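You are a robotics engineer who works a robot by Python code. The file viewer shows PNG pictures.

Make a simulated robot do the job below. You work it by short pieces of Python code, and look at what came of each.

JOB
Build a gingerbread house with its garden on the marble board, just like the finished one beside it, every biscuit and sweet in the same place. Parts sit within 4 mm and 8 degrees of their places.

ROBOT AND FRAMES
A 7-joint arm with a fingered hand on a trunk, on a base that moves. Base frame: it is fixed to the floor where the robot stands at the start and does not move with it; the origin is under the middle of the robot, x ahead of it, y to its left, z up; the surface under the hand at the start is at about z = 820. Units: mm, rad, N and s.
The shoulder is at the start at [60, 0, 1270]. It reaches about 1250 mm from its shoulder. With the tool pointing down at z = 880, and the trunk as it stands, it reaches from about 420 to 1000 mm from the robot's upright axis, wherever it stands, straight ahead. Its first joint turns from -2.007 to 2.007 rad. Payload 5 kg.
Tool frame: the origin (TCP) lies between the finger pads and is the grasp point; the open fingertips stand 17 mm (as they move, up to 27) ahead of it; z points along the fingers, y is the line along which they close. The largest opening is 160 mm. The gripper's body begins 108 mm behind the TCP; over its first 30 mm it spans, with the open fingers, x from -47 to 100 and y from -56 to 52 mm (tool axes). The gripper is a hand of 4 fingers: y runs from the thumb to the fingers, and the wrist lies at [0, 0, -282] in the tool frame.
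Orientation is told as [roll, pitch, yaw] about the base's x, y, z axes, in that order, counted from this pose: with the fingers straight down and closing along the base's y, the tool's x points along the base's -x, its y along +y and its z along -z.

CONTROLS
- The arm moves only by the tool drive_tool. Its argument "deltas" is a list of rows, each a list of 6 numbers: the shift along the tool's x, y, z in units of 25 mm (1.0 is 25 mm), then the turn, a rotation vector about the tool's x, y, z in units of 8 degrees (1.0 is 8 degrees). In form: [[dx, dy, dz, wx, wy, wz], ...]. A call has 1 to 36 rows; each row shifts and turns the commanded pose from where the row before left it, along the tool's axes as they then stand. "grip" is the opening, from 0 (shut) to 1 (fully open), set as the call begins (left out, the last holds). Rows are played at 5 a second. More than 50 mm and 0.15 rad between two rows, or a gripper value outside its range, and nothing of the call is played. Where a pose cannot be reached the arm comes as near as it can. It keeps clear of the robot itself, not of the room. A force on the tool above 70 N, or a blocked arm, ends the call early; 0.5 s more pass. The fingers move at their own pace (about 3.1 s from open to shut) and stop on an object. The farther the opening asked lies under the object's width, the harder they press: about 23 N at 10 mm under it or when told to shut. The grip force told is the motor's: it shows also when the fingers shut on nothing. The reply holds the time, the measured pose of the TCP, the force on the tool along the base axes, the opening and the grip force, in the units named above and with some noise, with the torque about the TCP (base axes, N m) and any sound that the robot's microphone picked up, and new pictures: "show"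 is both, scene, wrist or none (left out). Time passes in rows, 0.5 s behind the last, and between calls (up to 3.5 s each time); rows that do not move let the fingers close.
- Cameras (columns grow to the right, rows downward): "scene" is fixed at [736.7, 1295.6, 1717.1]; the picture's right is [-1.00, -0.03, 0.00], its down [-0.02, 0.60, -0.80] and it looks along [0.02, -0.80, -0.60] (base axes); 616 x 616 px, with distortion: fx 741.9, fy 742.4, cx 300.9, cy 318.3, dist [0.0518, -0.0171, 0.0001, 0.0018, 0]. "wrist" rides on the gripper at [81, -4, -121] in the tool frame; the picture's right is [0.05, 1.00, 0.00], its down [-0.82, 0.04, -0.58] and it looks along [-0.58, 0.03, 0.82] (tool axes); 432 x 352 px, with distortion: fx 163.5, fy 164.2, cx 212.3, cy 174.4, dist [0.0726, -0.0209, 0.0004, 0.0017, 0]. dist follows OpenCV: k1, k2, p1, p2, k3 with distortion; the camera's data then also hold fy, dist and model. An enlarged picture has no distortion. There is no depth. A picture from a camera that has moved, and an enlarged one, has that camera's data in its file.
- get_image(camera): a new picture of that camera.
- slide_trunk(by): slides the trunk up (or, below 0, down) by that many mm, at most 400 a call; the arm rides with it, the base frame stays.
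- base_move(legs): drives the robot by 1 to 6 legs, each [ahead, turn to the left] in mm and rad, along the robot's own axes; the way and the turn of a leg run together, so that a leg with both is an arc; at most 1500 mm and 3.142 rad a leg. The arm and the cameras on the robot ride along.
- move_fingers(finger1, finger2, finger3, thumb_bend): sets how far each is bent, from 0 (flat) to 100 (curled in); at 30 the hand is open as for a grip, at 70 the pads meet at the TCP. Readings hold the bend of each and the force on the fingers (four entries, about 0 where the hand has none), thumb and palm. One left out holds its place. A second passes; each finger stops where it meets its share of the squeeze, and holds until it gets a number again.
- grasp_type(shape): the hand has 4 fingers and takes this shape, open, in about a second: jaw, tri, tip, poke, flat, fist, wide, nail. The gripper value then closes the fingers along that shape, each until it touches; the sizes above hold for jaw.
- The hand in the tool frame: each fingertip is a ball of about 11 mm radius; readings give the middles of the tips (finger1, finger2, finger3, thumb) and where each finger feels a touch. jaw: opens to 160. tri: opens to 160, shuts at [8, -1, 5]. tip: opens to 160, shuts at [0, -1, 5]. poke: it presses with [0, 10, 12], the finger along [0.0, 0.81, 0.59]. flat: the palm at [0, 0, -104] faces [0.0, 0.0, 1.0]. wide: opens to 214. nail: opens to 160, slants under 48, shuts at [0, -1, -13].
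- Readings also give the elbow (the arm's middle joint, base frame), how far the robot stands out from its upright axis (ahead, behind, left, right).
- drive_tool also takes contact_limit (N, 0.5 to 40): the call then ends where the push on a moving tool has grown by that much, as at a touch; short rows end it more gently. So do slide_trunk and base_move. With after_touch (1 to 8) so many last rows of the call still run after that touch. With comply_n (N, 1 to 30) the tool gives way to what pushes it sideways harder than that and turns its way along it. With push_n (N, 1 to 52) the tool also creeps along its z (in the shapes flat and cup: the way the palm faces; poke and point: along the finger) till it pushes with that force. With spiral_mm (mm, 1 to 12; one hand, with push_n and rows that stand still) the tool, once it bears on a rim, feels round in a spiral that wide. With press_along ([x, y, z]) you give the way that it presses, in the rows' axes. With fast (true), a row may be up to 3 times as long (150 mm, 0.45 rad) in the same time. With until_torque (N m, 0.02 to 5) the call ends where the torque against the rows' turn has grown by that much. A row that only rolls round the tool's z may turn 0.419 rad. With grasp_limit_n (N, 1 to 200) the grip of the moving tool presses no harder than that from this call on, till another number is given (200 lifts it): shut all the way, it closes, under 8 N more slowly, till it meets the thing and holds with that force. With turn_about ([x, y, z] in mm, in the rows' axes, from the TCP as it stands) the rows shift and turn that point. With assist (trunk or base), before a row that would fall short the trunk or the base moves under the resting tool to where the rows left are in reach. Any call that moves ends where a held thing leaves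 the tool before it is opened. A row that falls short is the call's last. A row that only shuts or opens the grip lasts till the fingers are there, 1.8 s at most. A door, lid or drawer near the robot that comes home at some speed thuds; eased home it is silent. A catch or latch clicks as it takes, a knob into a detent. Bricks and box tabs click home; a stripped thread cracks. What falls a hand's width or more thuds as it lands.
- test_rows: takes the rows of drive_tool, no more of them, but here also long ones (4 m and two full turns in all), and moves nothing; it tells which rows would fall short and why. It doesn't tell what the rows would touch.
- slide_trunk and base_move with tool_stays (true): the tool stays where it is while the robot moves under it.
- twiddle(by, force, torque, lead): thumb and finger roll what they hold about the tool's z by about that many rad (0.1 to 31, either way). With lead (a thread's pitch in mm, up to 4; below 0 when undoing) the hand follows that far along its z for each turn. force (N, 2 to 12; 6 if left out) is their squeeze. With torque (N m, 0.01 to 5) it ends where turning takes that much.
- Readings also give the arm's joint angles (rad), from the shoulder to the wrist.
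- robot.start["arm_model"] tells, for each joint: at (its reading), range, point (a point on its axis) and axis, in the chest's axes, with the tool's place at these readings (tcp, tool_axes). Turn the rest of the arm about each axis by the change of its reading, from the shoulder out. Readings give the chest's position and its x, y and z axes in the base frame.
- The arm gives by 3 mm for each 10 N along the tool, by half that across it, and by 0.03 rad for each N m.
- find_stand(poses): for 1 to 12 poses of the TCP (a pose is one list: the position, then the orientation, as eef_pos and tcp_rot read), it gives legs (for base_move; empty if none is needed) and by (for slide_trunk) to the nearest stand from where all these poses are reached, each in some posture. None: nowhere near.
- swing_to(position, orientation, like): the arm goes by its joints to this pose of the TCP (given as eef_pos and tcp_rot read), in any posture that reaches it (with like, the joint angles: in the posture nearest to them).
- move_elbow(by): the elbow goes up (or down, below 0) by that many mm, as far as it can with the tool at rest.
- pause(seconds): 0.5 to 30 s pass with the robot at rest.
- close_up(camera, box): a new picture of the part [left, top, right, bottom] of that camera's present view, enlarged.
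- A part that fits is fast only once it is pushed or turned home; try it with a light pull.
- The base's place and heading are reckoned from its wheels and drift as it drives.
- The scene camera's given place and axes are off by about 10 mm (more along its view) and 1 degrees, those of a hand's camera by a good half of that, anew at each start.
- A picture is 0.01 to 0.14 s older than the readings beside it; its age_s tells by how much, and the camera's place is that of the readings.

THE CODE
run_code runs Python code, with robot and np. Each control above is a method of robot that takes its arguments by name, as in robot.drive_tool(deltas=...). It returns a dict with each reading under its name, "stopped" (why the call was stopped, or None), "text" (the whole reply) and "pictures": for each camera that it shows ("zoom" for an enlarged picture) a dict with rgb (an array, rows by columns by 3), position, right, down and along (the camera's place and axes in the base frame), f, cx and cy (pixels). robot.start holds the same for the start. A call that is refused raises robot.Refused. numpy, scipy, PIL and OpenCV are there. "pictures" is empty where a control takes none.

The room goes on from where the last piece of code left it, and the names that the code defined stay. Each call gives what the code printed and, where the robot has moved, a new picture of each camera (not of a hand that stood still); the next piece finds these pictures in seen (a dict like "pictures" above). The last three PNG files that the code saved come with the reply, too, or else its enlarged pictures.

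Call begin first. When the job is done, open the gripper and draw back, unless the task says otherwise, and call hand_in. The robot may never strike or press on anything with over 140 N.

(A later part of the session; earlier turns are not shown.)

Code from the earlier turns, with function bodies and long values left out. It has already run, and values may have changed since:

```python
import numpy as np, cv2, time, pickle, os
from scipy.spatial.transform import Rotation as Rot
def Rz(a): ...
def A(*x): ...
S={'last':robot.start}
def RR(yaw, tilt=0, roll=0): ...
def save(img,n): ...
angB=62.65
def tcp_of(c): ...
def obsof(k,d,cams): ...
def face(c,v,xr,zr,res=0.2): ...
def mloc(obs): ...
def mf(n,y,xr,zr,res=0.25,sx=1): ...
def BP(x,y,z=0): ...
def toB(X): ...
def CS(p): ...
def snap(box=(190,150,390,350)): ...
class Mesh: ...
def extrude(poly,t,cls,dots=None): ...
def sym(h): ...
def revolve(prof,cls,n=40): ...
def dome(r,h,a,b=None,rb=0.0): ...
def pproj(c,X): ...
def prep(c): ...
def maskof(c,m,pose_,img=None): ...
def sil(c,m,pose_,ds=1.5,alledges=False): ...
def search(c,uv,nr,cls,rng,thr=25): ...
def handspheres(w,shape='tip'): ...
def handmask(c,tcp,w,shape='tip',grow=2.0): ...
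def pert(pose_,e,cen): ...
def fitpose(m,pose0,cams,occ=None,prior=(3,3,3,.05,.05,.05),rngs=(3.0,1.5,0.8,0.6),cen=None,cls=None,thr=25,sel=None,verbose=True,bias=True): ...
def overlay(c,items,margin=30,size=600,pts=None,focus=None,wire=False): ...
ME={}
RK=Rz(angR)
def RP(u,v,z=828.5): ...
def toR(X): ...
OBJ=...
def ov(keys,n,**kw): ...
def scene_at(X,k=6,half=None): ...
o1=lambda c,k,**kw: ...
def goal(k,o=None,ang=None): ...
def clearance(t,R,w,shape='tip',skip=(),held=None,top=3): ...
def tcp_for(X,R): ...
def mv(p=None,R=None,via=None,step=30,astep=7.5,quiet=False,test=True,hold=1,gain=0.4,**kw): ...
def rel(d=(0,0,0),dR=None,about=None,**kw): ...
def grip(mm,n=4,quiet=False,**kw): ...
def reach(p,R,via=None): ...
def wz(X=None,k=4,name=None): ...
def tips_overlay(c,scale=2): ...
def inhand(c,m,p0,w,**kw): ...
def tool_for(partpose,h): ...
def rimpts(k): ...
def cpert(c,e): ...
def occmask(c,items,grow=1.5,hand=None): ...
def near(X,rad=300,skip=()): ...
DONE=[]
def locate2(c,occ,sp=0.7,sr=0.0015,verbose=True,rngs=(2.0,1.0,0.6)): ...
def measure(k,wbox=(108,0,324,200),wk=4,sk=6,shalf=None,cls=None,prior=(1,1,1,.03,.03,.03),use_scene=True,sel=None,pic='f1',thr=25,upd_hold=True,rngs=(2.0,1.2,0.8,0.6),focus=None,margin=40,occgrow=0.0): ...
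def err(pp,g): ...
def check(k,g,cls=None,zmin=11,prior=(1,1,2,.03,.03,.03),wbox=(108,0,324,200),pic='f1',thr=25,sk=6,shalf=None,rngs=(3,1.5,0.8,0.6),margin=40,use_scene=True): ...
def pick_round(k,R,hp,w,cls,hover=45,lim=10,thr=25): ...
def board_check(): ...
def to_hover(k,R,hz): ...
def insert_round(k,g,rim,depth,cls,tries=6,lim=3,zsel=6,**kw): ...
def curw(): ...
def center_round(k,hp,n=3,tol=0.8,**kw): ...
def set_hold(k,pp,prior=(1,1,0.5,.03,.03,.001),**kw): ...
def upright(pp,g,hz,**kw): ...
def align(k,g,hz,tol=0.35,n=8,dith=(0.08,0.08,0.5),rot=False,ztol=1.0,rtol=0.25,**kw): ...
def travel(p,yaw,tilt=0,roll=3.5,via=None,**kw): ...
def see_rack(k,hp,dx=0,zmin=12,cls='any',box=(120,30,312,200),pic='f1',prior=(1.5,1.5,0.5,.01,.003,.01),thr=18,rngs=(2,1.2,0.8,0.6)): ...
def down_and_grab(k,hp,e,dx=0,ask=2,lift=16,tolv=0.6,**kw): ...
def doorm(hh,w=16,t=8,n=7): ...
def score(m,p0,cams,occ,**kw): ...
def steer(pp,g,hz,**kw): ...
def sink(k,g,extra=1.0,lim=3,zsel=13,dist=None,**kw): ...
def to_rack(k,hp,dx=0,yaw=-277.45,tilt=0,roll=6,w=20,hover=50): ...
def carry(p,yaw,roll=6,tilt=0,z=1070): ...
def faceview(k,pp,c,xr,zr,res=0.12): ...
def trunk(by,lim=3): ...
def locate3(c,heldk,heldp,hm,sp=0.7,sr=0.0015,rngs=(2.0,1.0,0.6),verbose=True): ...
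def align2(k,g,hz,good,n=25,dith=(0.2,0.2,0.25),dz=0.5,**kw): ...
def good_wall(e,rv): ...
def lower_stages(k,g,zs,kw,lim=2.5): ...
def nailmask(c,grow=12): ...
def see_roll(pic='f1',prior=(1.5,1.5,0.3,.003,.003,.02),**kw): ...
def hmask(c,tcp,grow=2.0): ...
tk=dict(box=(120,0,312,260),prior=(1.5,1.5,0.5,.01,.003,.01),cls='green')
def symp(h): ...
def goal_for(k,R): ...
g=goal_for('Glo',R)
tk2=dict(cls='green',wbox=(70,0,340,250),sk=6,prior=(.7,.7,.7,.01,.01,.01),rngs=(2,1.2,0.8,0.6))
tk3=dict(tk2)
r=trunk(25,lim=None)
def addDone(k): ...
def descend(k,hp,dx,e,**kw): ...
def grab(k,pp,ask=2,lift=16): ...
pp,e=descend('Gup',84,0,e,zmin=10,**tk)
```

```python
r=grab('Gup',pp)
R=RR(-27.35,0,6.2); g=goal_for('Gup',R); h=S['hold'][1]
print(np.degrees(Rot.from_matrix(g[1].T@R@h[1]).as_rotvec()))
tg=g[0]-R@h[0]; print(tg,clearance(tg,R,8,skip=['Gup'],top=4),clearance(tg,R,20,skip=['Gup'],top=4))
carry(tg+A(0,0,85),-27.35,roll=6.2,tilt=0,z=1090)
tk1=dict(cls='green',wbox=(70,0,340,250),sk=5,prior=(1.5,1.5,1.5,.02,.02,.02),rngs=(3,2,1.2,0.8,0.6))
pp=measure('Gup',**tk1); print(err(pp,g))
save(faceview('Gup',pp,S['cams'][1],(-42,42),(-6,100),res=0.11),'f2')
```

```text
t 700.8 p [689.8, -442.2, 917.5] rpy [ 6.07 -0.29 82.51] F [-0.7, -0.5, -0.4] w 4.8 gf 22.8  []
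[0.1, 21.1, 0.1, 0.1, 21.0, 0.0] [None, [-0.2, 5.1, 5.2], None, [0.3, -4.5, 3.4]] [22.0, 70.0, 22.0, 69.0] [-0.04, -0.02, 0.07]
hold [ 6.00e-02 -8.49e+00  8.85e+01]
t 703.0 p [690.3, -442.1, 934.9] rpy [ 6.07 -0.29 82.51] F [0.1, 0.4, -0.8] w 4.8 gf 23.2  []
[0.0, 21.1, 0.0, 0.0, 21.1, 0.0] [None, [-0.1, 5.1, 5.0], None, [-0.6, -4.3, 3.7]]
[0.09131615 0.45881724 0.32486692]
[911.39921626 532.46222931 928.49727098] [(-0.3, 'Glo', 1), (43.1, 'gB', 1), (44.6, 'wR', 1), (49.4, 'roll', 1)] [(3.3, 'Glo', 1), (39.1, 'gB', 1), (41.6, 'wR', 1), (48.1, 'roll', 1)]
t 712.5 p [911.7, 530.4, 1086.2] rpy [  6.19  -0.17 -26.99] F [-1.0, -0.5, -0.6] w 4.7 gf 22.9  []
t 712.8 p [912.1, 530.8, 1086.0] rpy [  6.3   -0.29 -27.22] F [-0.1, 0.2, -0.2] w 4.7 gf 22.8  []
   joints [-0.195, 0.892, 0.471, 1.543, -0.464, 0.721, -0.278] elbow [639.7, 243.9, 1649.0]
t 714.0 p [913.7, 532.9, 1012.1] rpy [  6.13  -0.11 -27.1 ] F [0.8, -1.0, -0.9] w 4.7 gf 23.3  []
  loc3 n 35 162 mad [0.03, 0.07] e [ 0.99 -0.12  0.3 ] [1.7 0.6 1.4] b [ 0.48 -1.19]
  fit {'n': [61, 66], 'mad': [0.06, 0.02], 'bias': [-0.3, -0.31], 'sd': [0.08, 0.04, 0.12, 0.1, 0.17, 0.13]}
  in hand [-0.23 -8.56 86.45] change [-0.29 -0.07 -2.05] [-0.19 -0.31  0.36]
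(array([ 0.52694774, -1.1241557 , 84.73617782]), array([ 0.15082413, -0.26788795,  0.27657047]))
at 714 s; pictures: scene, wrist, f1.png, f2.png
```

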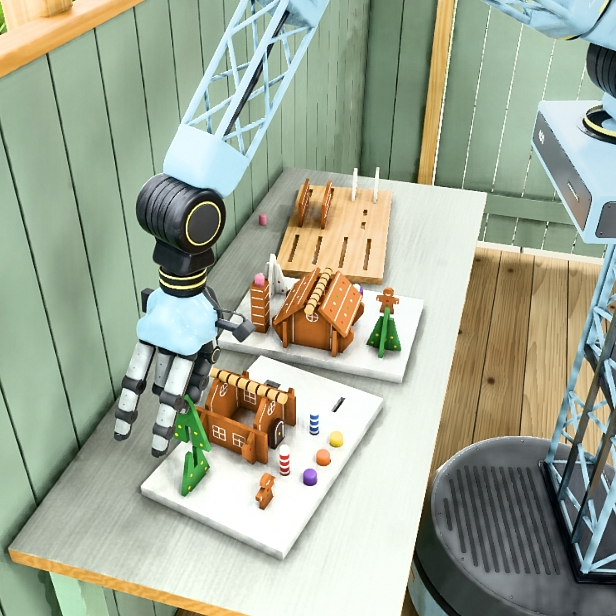

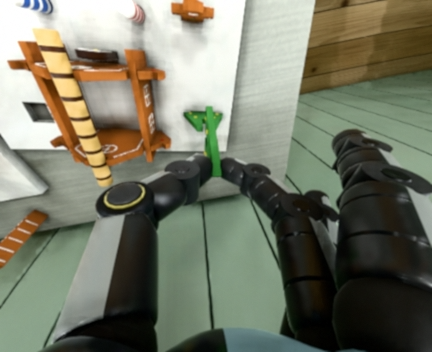

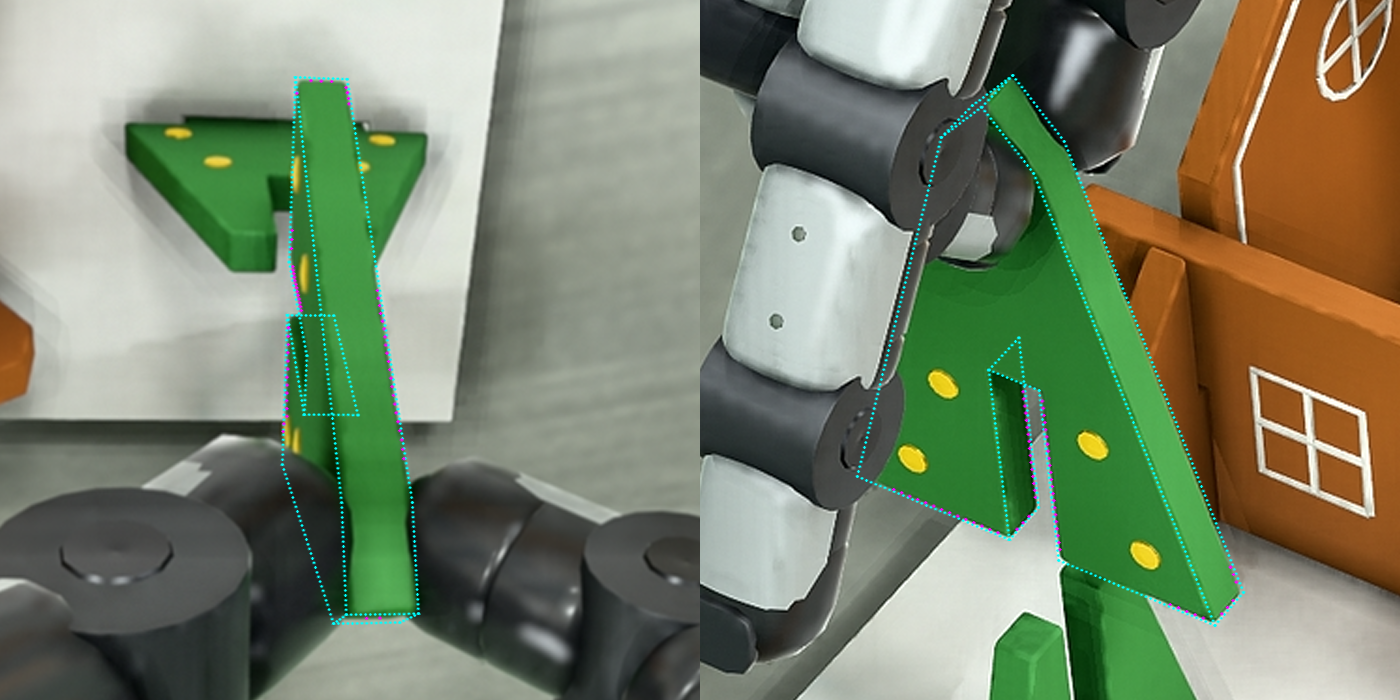

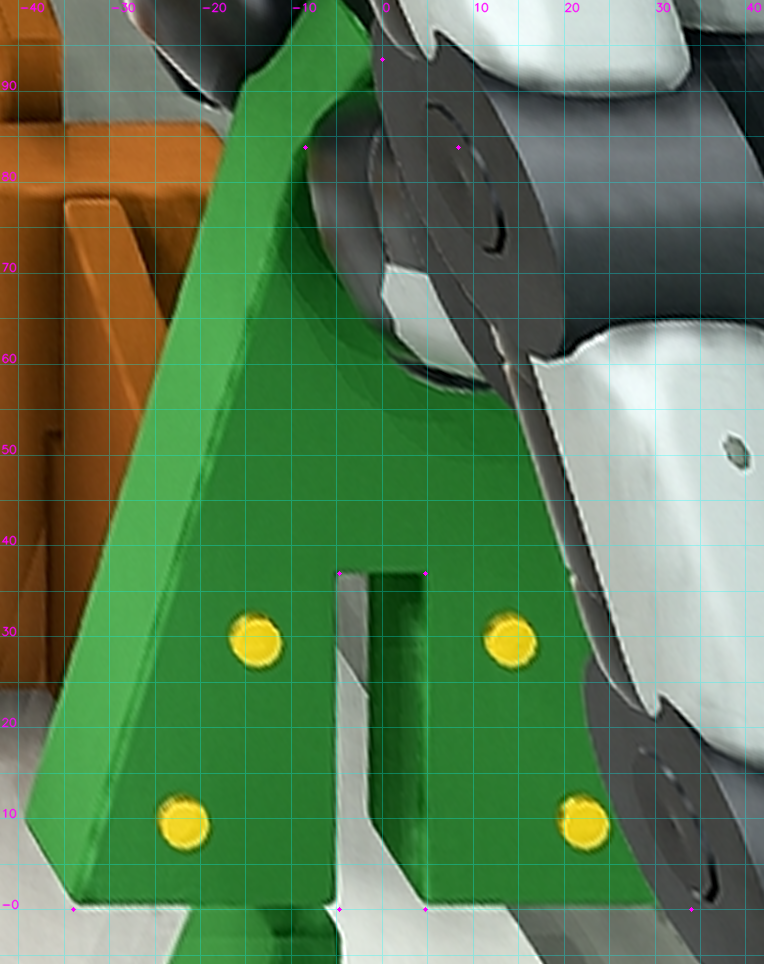

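```python
import io,contextlib
def quietly(f,*a,**kw):
    buf=io.StringIO()
    with contextlib.redirect_stdout(buf): return f(*a,**kw)
def fit_lo(lo,up,cls='green',prior=(.4,.4,.3,.008,.004,.008),thr=25):
    cams=S['cams']; t,R=S['tcpv']; m=ME['tlo']
    occ=[occmask(c,[(ME['tup'],OBJ[up][1])]+([(mm,p) for mm,p in near(OBJ[lo][1][0],400,skip=[lo,up]) if (p[0]-OBJ[lo][1][0])[:2]@(c['position']-OBJ[lo][1][0])[:2]>0]),1.5,hmask(c,(t,R),1.5)) for c in cams]
    p=fitpose(m,OBJ[lo][1],cams,occ=occ,prior=prior,cls=cls,sel=lambda P:P[:,2]>10.5,rngs=(1.5,1.0,0.7),verbose=False,thr=thr); OBJ[lo][1]=p
    return p
def lap_err(pu,pl):
    Q=Rz(angB)
    a=(pu[0]-(pl[0]+pl[1]@A(0,0,44.6)))@Q      # legs against the lower slot's floor: Y counts
    b=(pu[0]+pu[1]@A(0,0,37)-(pl[0]+pl[1]@A(0,0,78.8)))@Q   # body against the prongs: X counts
    yaw=np.degrees(np.arcsin(pu[1][:,0]@pl[1][:,0]))
    return b[0],a[1],yaw
def lap_goal(pl,g):
    Q=Rz(angB); a=toB(pl[0]+pl[1]@A(0,0,44.6)); b=toB(pl[0]+pl[1]@A(0,0,78.8))
    return (BP(b[0],a[1],0),g[1])
pl=fit_lo('Glo','Gup'); print(err(pl,goal('Glo'))[0],S['fitinfo'],toB(pl[0]+pl[1]@A(0,0,44.6)),toB(pl[0]+pl[1]@A(0,0,78.8)))
g2=lap_goal(pl,g)
tk2=dict(cls='green',wbox=(70,0,340,250),sk=5,prior=(.7,.7,.7,.008,.008,.008),rngs=(2,1.2,0.8,0.6))
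steer(pp,g2,73,step=8)
pp,ok=align2('Gup',g2,73,lambda e,rv: abs(e[0])<0.4 and abs(e[1])<0.4 and np.abs(rv).max()<0.7,n=12,dith=(0.1,0.1,0.1),**tk2)
pl=fit_lo('Glo','Gup'); print(S['fitinfo'],toB(pl[0]+pl[1]@A(0,0,44.6)),toB(pl[0]+pl[1]@A(0,0,78.8)),lap_err(pp,pl))
def pairpic(up,lo,n='f2'):
    items=[(ME[OBJ[q][0]],OBJ[q][1]) for q in(up,lo)]; foc=np.vstack([m.V@p[1].T+p[0] for m,p in items])
    save(np.hstack([overlay(c,items,size=750,focus=foc) for c in S['cams']]),n)
pairpic('Gup','Glo')
```

```text
[ 0.3285246  -0.39839792  0.70173514] {'n': [112, 89], 'mad': [0.03, 0.02], 'bias': [-0.37, -0.19], 'sd': [0.03, 0.04, 0.12, 0.08, 0.08, 0.13]} [132.28341204 -10.35089458  35.30168703] [132.248819   -10.31446826  69.50165014]
t 714.8 p [911.0, 534.0, 999.4] rpy [  5.67  -0.4  -27.56] F [0.3, 1.0, -0.3] w 4.7 gf 23.0  []
Gup err [-0.55, 0.95, 72.45] rot [-0.18, 0.13, -0.3] [0.03, 0.03] [47, 63] 
Gup err [-0.51, -0.39, 72.37] rot [-0.12, -0.15, 0.02] [0.03, 0.02] [49, 61] 
Gup err [-0.46, -0.6, 72.83] rot [-0.19, -0.09, -0.01] [0.05, 0.03] [51, 62] 
Gup err [-0.44, 0.32, 72.06] rot [0.29, 0.11, -0.04] [0.03, 0.02] [54, 63] 
Gup err [-0.06, 0.67, 72.37] rot [0.37, 0.14, -0.01] [0.03, 0.04] [54, 62] 
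Gup err [-0.8, 0.49, 72.13] rot [-0.17, -0.13, 0.06] [0.02, 0.03] [51, 63] 
Gup err [0.15, 0.31, 72.29] rot [-0.26, -0.03, -0.0] [0.05, 0.02] [55, 62] OK
  loc3 n 28 163 mad [0.03, 0.07] e [ 0.35 -0.71 -0.51] [1.9 1.  0.3] b [ 0.72 -1.18]
  fit {'n': [55, 62], 'mad': [0.05, 0.02], 'bias': [-0.31, -0.32], 'sd': [0.07, 0.04, 0.11, 0.08, 0.18, 0.11]}
  in hand [-0.32 -8.57 86.56] change [-0.03  0.   -0.2 ] [ 0.   -0.09  0.01]
{'n': [110, 74], 'mad': [0.04, 0.02], 'bias': [-0.34, -0.16], 'sd': [0.03, 0.04, 0.12, 0.08, 0.08, 0.13]} [132.23512984 -10.35896359  35.21173109] [132.22021663 -10.31373729  69.41169793] (np.float64(0.15604856183911675), np.float64(0.31717462020714887), np.float64(0.14109838710677827))
at 719 s; pictures: scene, wrist, f1.png, f2.png
```

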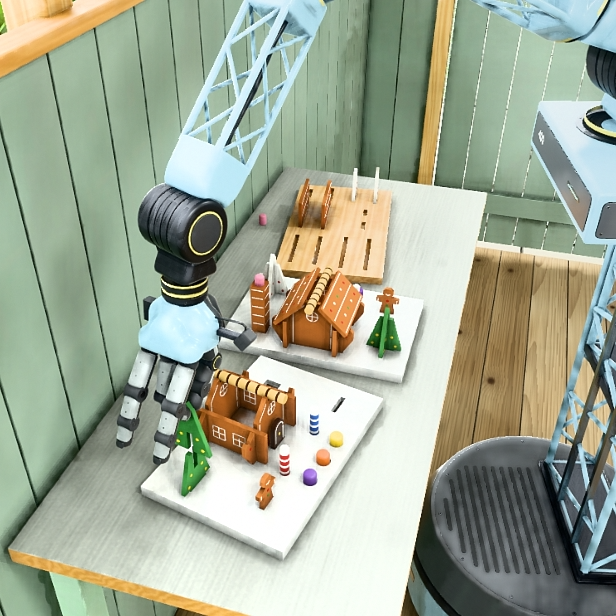

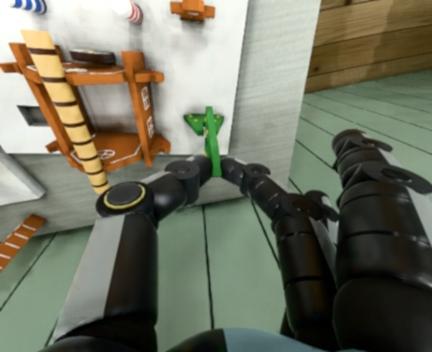

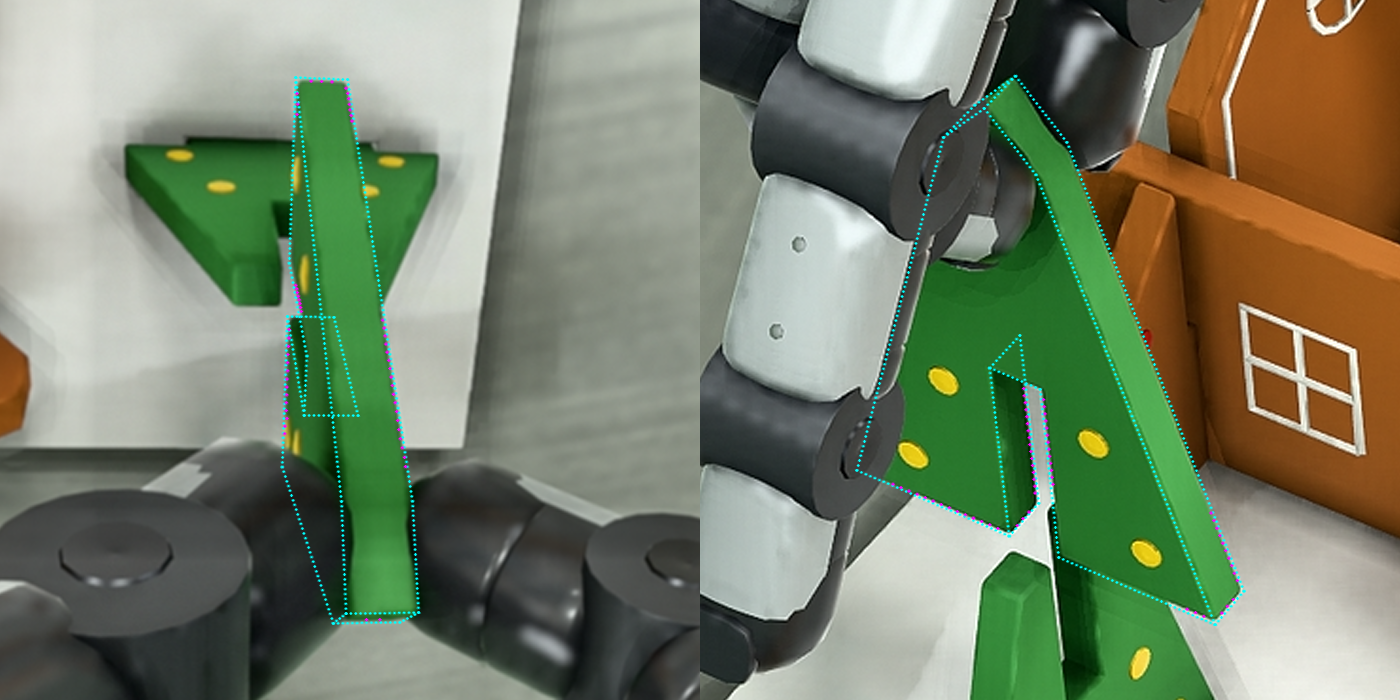

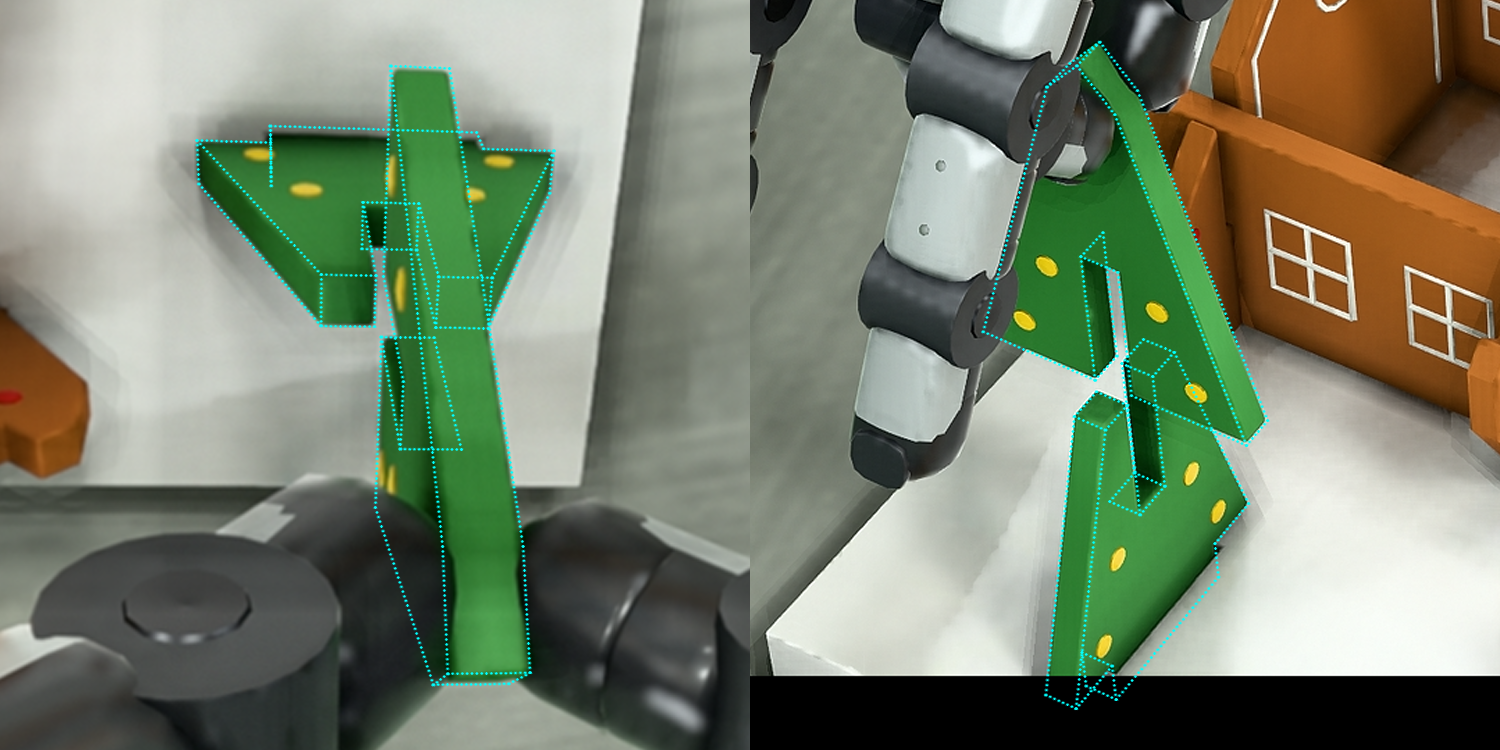

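```python
pp,e,r=lower_stages('Gup',g2,[39],tk2,lim=2)
pl=fit_lo('Glo','Gup'); print(S['fitinfo'],toB(pl[0]+pl[1]@A(0,0,44.6)),toB(pl[0]+pl[1]@A(0,0,78.8)),lap_err(pp,pl))
pairpic('Gup','Glo')
```

```text
t 721.3 p [911.8, 533.6, 966.4] rpy [  5.96  -0.23 -27.33] F [0.6, -0.4, 0.4] w 4.7 gf 23.3  []
   chest 1365.8 -> 1333.4 [-0.229, 1.014, 0.428, 1.517, -0.524, 0.63, -0.234]
   -> Gup [ 0.31 -0.87 39.32] [-0.35 -0.16 -0.05] [0.02, 0.02] [38, 40] hold [-0.61 -8.56 86.72]
{'n': [112, 42], 'mad': [0.04, 0.02], 'bias': [-0.22, -0.19], 'sd': [0.11, 0.04, 0.25, 0.09, 0.1, 0.14]} [132.27698856 -10.38377413  35.22430269] [132.25158098 -10.33434349  69.42425753] (np.float64(0.20281594374705228), np.float64(-0.838126501591248), np.float64(0.14401477995801953))
at 721 s; pictures: scene, wrist, f1.png, f2.png
```

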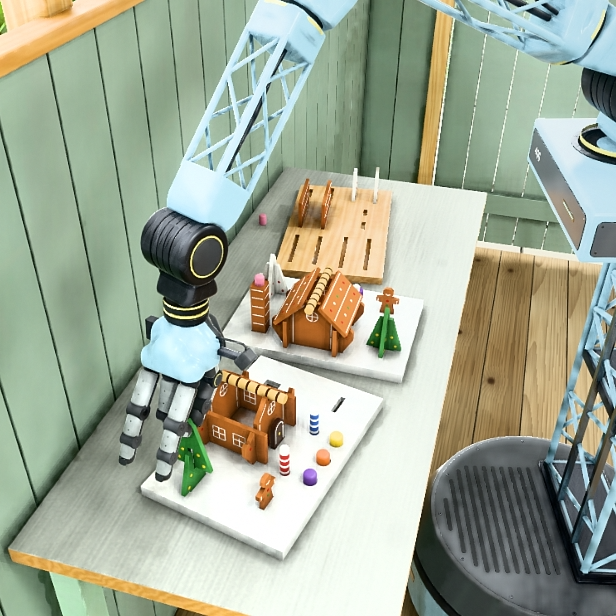

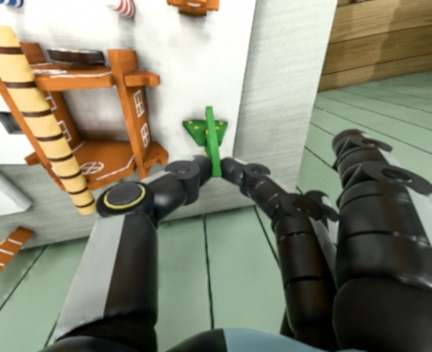

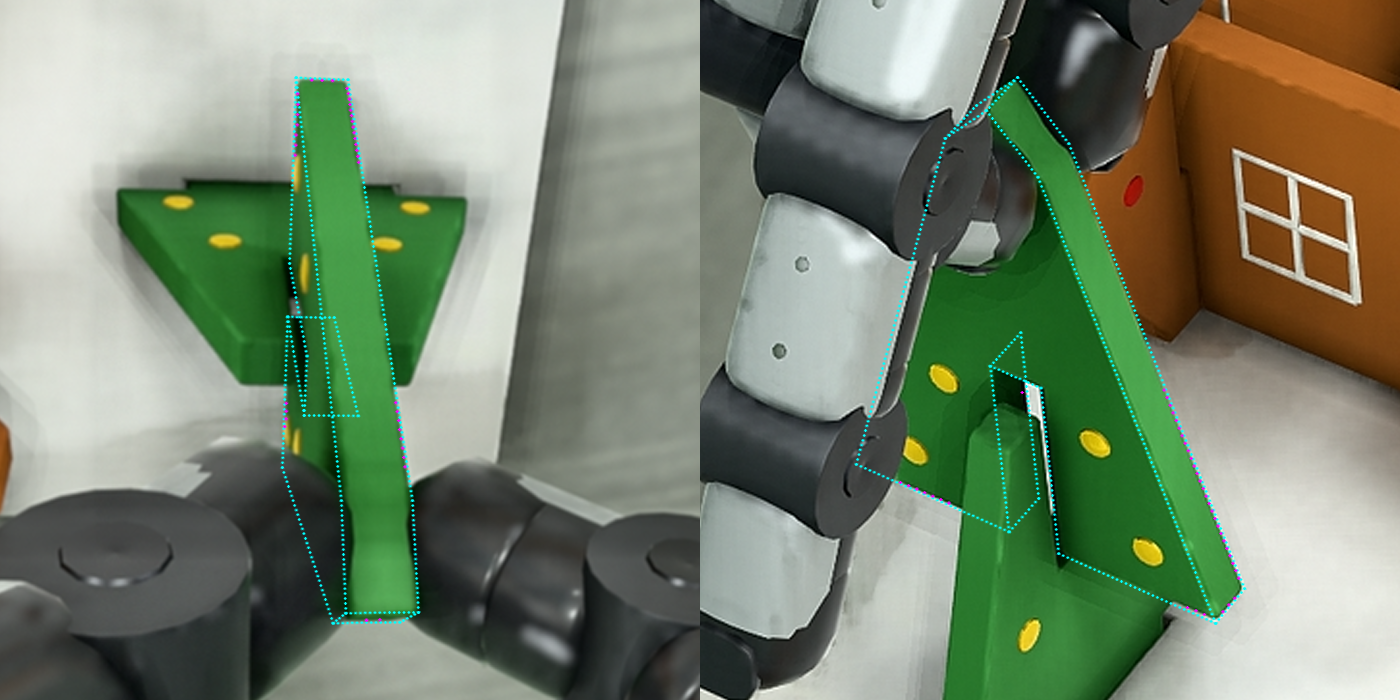

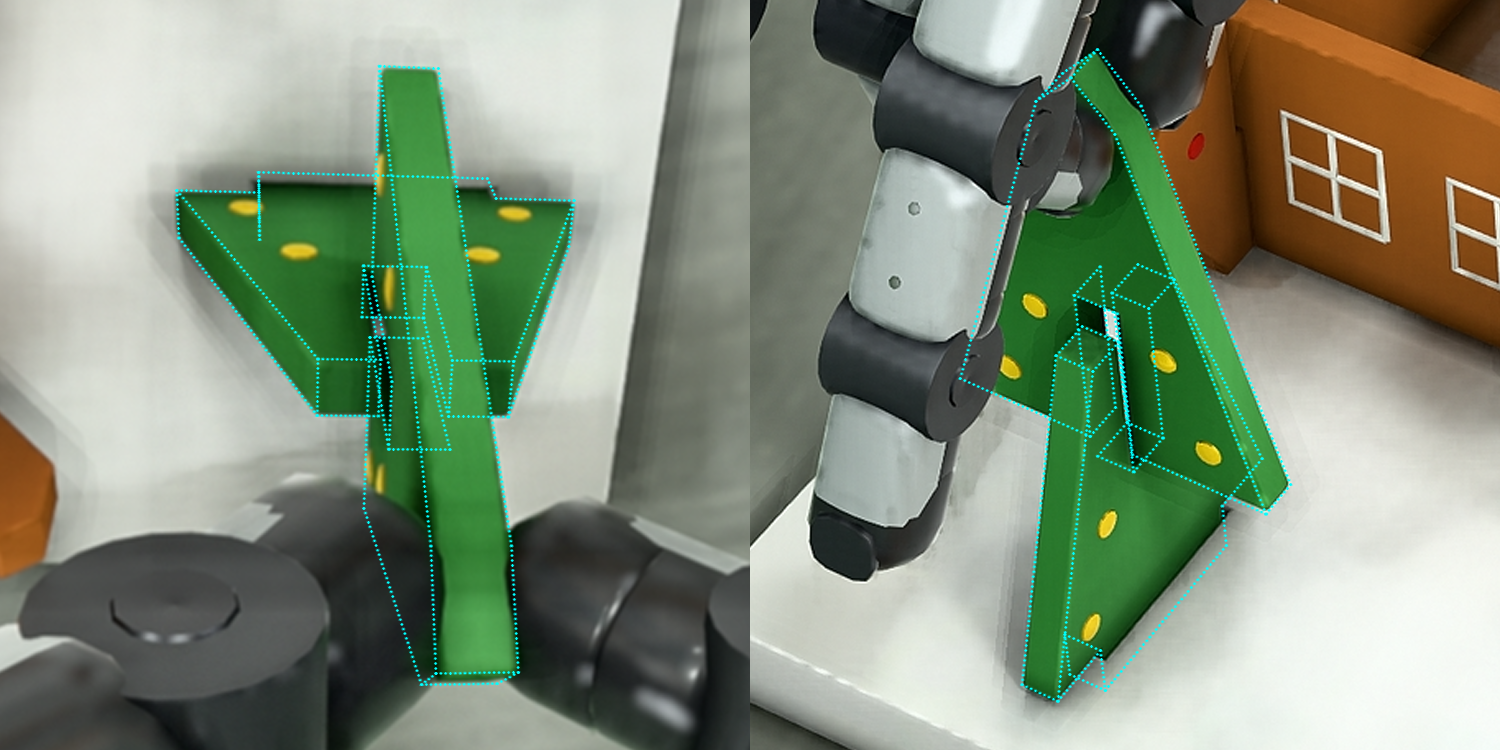

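```python
pp,ok=align2('Gup',g2,39,lambda e,rv: abs(e[0])<0.4 and abs(e[1]-0.1)<0.3 and np.abs(rv).max()<0.8,n=12,dith=(0.08,0.08,0.08),dz=0.3,**tk2)
pl=fit_lo('Glo','Gup'); print(toB(pl[0]+pl[1]@A(0,0,44.6)),toB(pl[0]+pl[1]@A(0,0,78.8)),lap_err(pp,pl))
if ok:
    pp,e,r=lower_stages('Gup',g2,[28],tk2,lim=2)
    pl=fit_lo('Glo','Gup'); print(toB(pl[0]+pl[1]@A(0,0,44.6)),toB(pl[0]+pl[1]@A(0,0,78.8)),lap_err(pp,pl),r['force'])
pairpic('Gup','Glo')
```

```text
Gup err [0.31, -0.88, 39.31] rot [-0.38, -0.16, -0.05] [0.02, 0.02] [38, 40] 
Gup err [-0.18, 0.51, 39.05] rot [0.04, 0.1, -0.05] [0.02, 0.02] [39, 39] 
Gup err [-0.25, 0.72, 39.06] rot [0.03, 0.08, -0.01] [0.03, 0.02] [39, 38] 
Gup err [-0.22, 0.7, 38.99] rot [0.03, 0.08, -0.01] [0.02, 0.02] [39, 38] 
Gup err [-0.24, 0.69, 38.99] rot [0.05, 0.08, 0.0] [0.02, 0.02] [39, 38] 
Gup err [0.53, -0.2, 38.55] rot [0.09, 0.06, 0.0] [0.03, 0.02] [39, 40] 
Gup err [0.48, -0.17, 38.66] rot [0.08, 0.06, -0.01] [0.02, 0.03] [39, 39] 
Gup err [-0.22, 0.12, 39.14] rot [0.02, 0.09, -0.03] [0.03, 0.03] [39, 38] OK
  loc3 n 21 112 mad [0.02, 0.07] e [-0.02 -1.01  0.1 ] [1.8 0.7 0.2] b [ 0.71 -1.2 ]
  fit {'n': [39, 38], 'mad': [0.03, 0.03], 'bias': [-0.26, -0.26], 'sd': [0.09, 0.07, 0.12, 0.08, 0.18, 0.15]}
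  in hand [-0.61 -8.55 86.7 ] change [-0.   -0.   -0.08] [-0.01 -0.05  0.  ]
[132.26142324 -10.39019788  35.22207058] [132.26213113 -10.34649228  69.42204265] (np.float64(-0.1771449189470479), np.float64(0.1602903984992827), np.float64(0.11138806901741602))
t 726.5 p [912.3, 534.6, 955.8] rpy [  5.56   0.11 -27.22] F [1.2, -0.8, -0.5] w 4.7 gf 23.0  []
   chest 1333.4 -> 1323.5 [-0.225, 1.019, 0.433, 1.51, -0.518, 0.642, -0.241]
   -> Gup [ 0.3   0.3  28.23] [ 0.11  0.18 -0.02] [0.04, 0.02] [36, 46] hold [-0.6  -8.61 86.56]
[132.41203015 -10.15276369  35.23340034] [132.40859926  -9.91760591  69.43259169] (np.float64(0.25738803827052625), np.float64(0.09905959531116369), np.float64(0.16896643412096635)) [1.2, -0.8, -0.5]
at 726 s; pictures: scene, wrist, f1.png, f2.png
```

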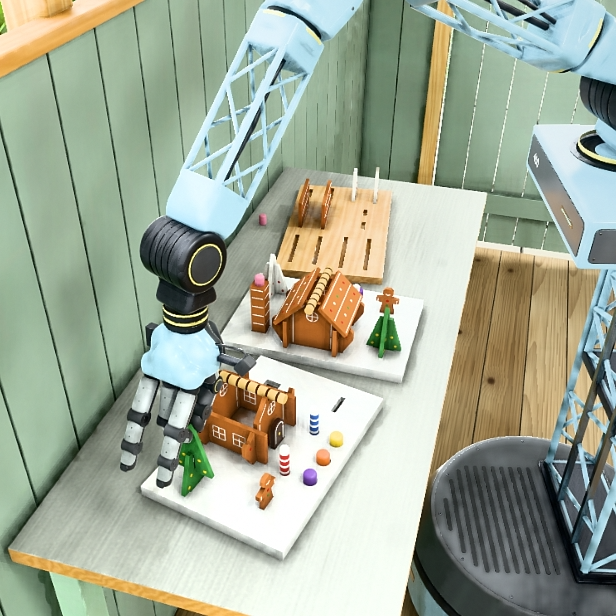

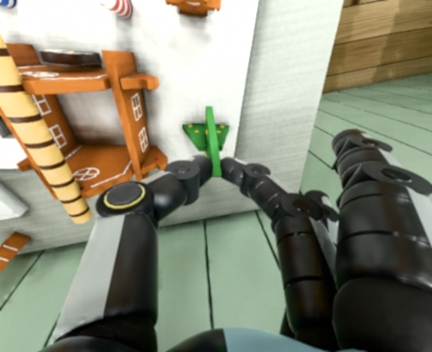

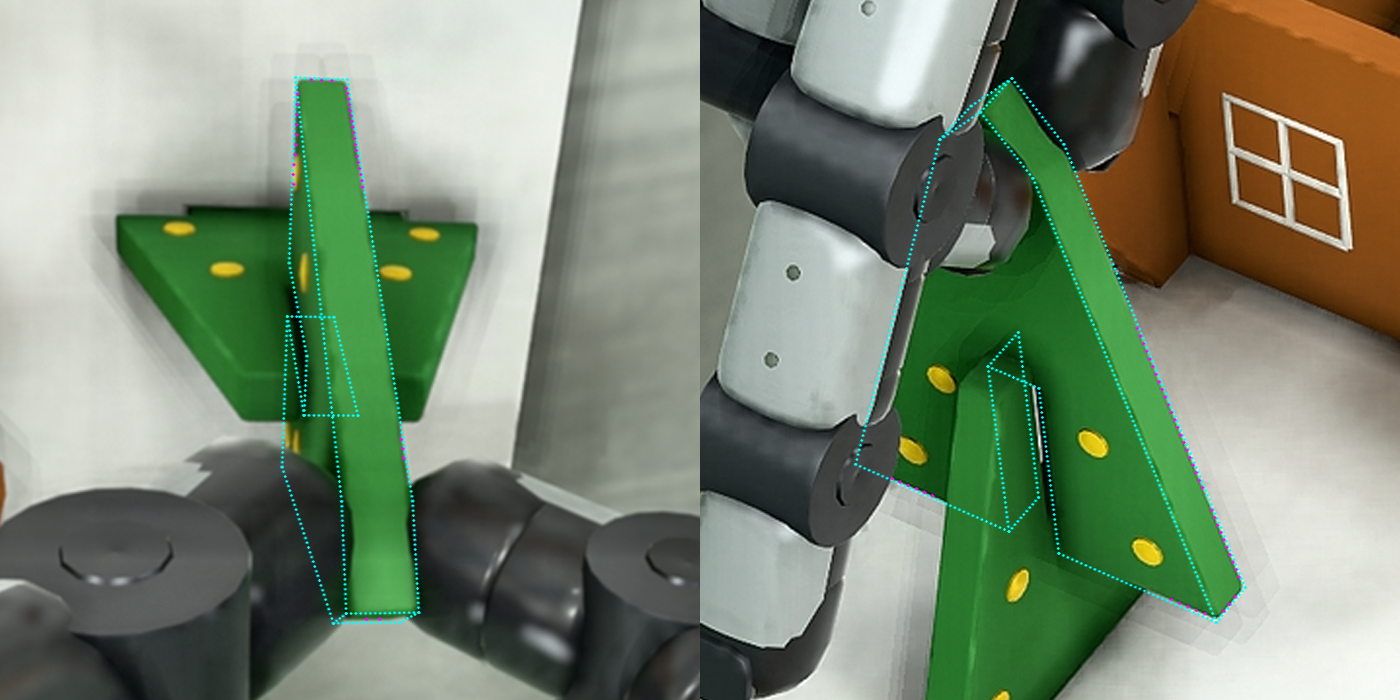

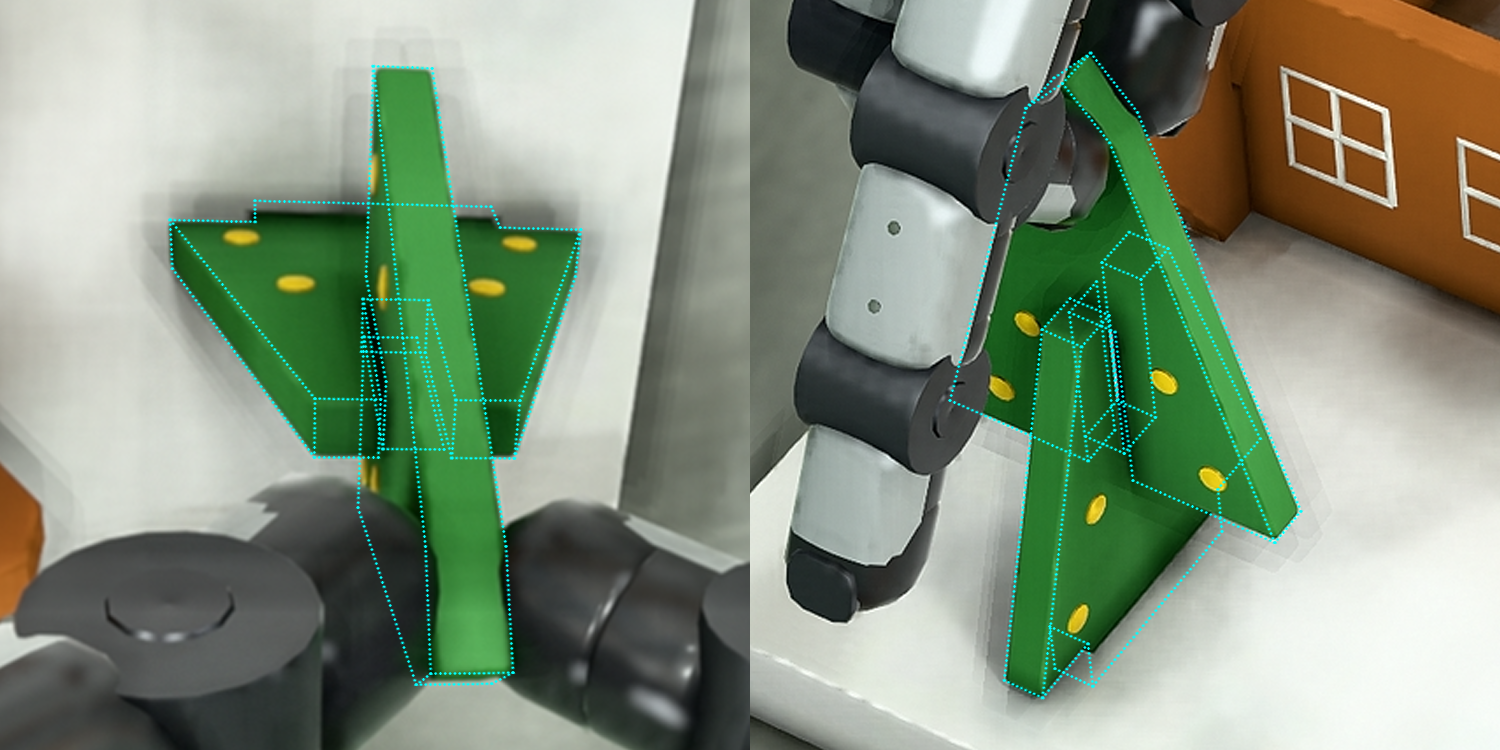

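```python
pp,e,r=lower_stages('Gup',g2,[12,2.8],tk2,lim=2)
print(r['force'],r['finger forces'],r.get('touch'))
if e[2]<5:
    r=grip(20,n=5); S['hold']=None
    r=trunk(30,lim=None); addDone('Gup')
    pp=check('Gup',g,cls='green',zmin=0.5,wbox=(70,0,340,250),prior=(1,1,2,.02,.02,.02),pic=None,sk=5)
    S['tcpv']=tcp_of(S['cams'][0]); pl=fit_lo('Glo','Gup'); print(err(pl,goal('Glo')))
    pairpic('Gup','Glo')
```

```text
t 728.0 p [910.4, 535.1, 939.8] rpy [  5.73   0.23 -27.33] F [0.6, -0.1, -1.2] w 4.7 gf 23.1  []
   chest 1323.5 -> 1306.1 [-0.227, 1.016, 0.433, 1.511, -0.515, 0.644, -0.243]
   -> Gup [ 0.33  0.69 12.65] [0.03 0.2  0.12] [0.03, 0.02] [40, 36] hold [-0.66 -8.51 86.76]
t 729.2 p [911.2, 533.8, 930.5] rpy [  5.73   0.23 -27.33] F [0.6, 0.0, 0.1] w 4.7 gf 23.3  []
   chest 1306.1 -> 1295.1 [-0.225, 1.014, 0.433, 1.511, -0.515, 0.644, -0.243]
   -> Gup [0.12 0.29 3.3 ] [-0.17  0.23  0.15] [0.03, 0.02] [46, 39] hold [-0.65 -8.5  86.39]
[0.6, 0.0, 0.1] [0.1, 20.8, 0.0, 0.0, 20.8, 0.0] [None, [-0.4, 3.3, 5.5], None, [0.0, -4.4, 3.5]]
t 731.5 p [912.6, 533.2, 929.9] rpy [  5.73   0.23 -27.33] F [-0.1, 0.1, 1.0] w 19.6 gf 0.1  []
t 732.5 p [912.0, 532.9, 958.7] rpy [  5.73   0.23 -27.33] F [-0.2, -0.3, 0.3] w 19.6 gf 0.1  []
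   chest 1295.1 -> 1322.4 [-0.223, 1.014, 0.435, 1.511, -0.518, 0.646, -0.241]
  loc wrist n 25 mad 0.02 e [ 0.35 -0.06  0.24] [-0.  -0.4 -0.5] b 0.05
  fit {'n': [110, 89], 'mad': [0.04, 0.06], 'bias': [-0.3, 0.04], 'sd': [0.04, 0.03, 0.27, 0.07, 0.1, 0.23]}
Gup off goal [ 0.71  0.21 -0.73] deg [-0.16  0.03 -0.05]
(array([ 0.54390836, -0.16946163,  0.95969445]), array([-0.280477  ,  0.01068332,  0.13687891]))
at 732 s; pictures: scene, wrist, f1.png, f2.png
```

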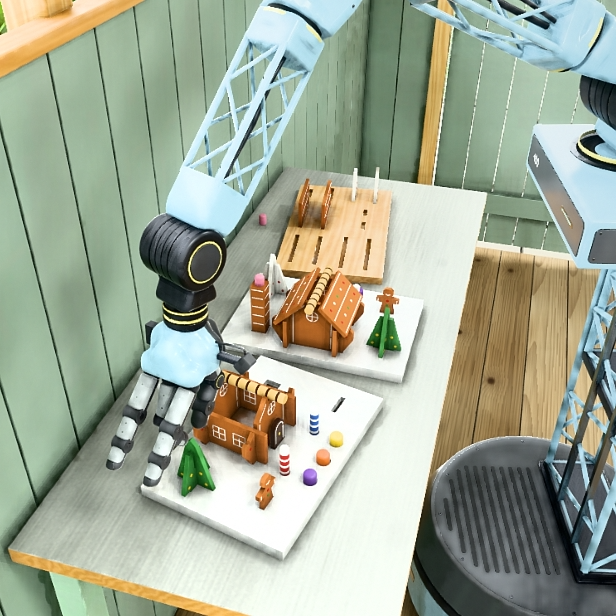

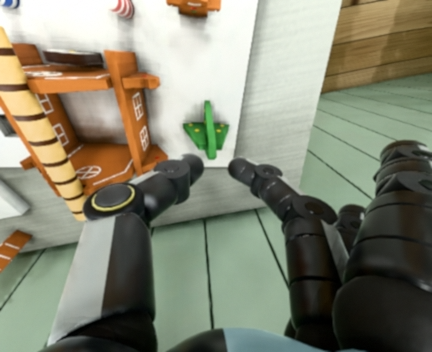

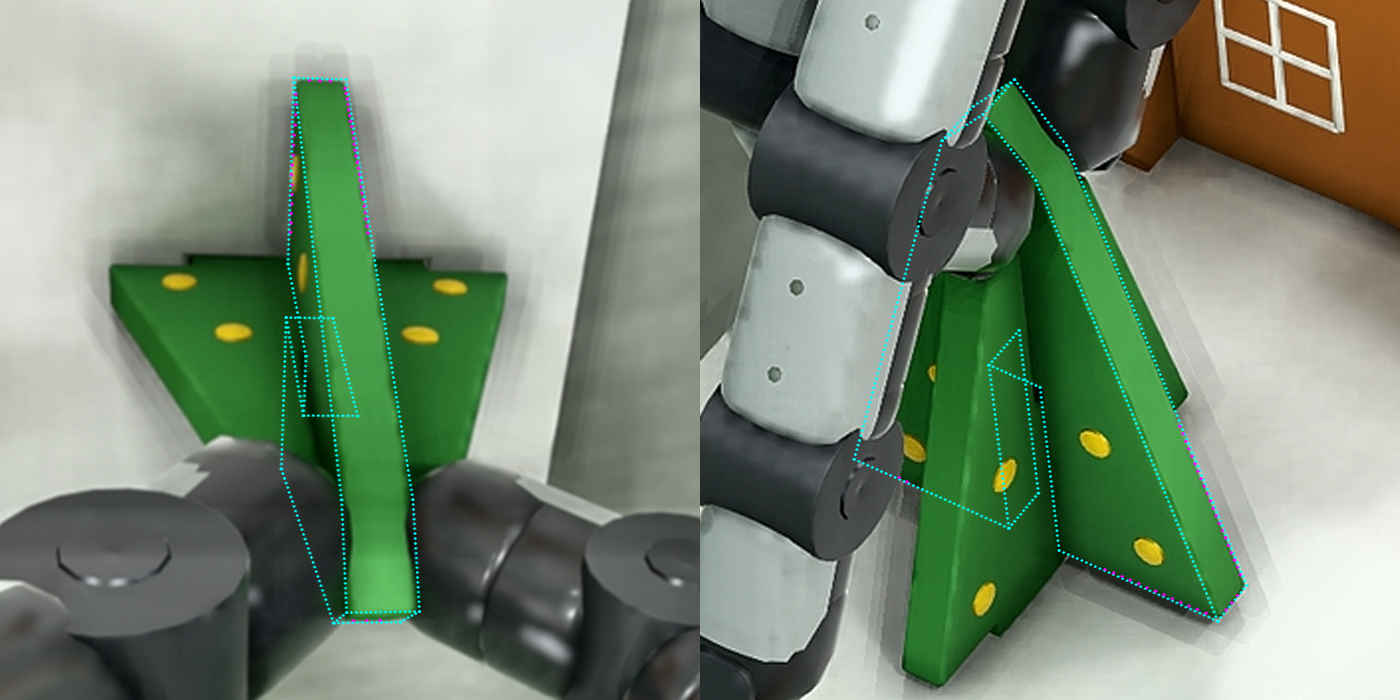

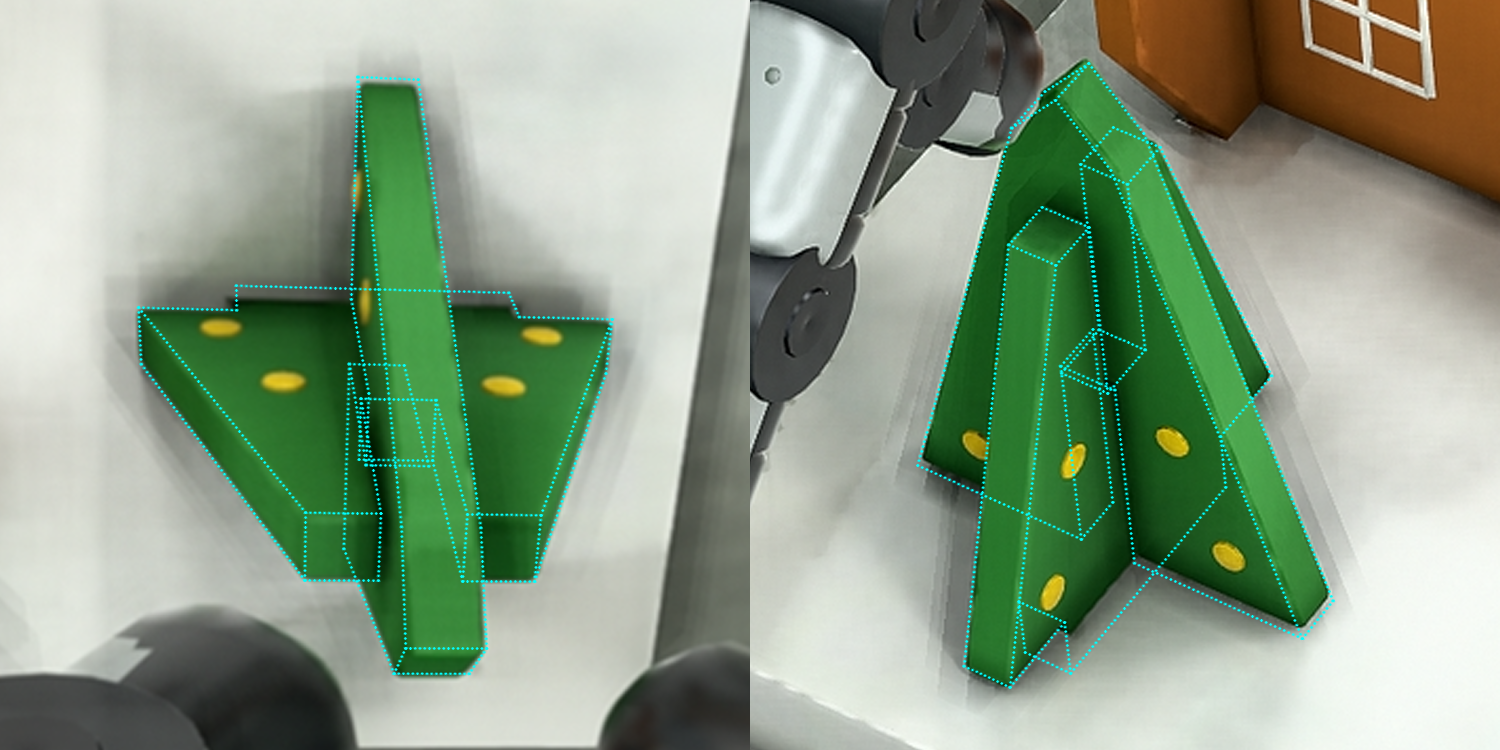

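```python
for q in('Wlo','Wup'): OBJ[q][1]=(OBJ[q][1][0]+A(0,0,1.3),OBJ[q][1][1])
R=RR(-117.35,-10,6.5); h=(A(-4.3,-7.8,77.3),None); tg=goal('Wlo')[0]-R@h[0]; print(clearance(tg,R,22,skip=['Wlo'],top=4),reach(tg,R))
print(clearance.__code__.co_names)
to_rack('Wlo',72.3,9.5,yaw=-277.45,tilt=-10,roll=6.5,w=18,hover=45)
wk=dict(box=(120,0,312,260),prior=(1.5,1.5,0.3,.01,.003,.01),cls='any',thr=18)
pp,e=see_rack('Wlo',72.3,9.5,zmin=13,**wk)
```

```text
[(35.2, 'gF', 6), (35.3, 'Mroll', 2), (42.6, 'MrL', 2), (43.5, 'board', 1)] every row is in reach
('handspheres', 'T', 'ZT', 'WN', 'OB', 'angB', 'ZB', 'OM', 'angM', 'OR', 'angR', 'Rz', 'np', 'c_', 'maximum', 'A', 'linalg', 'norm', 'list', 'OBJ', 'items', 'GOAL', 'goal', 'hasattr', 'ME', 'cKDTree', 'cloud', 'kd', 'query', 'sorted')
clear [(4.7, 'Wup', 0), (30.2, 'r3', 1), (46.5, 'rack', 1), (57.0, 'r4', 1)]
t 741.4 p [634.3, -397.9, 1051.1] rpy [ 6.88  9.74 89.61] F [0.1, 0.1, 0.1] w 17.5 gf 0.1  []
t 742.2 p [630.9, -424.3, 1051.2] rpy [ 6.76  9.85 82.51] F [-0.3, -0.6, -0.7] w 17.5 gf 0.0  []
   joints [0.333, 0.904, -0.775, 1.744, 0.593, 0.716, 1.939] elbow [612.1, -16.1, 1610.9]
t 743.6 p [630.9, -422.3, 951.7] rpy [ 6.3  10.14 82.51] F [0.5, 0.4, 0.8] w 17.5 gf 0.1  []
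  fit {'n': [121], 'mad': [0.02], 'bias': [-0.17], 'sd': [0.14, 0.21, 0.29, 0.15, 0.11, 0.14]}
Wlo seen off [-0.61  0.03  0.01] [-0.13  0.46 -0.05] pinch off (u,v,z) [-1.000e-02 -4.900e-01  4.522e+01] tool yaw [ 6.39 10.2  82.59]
at 744 s; pictures: scene, wrist, f1.png
```

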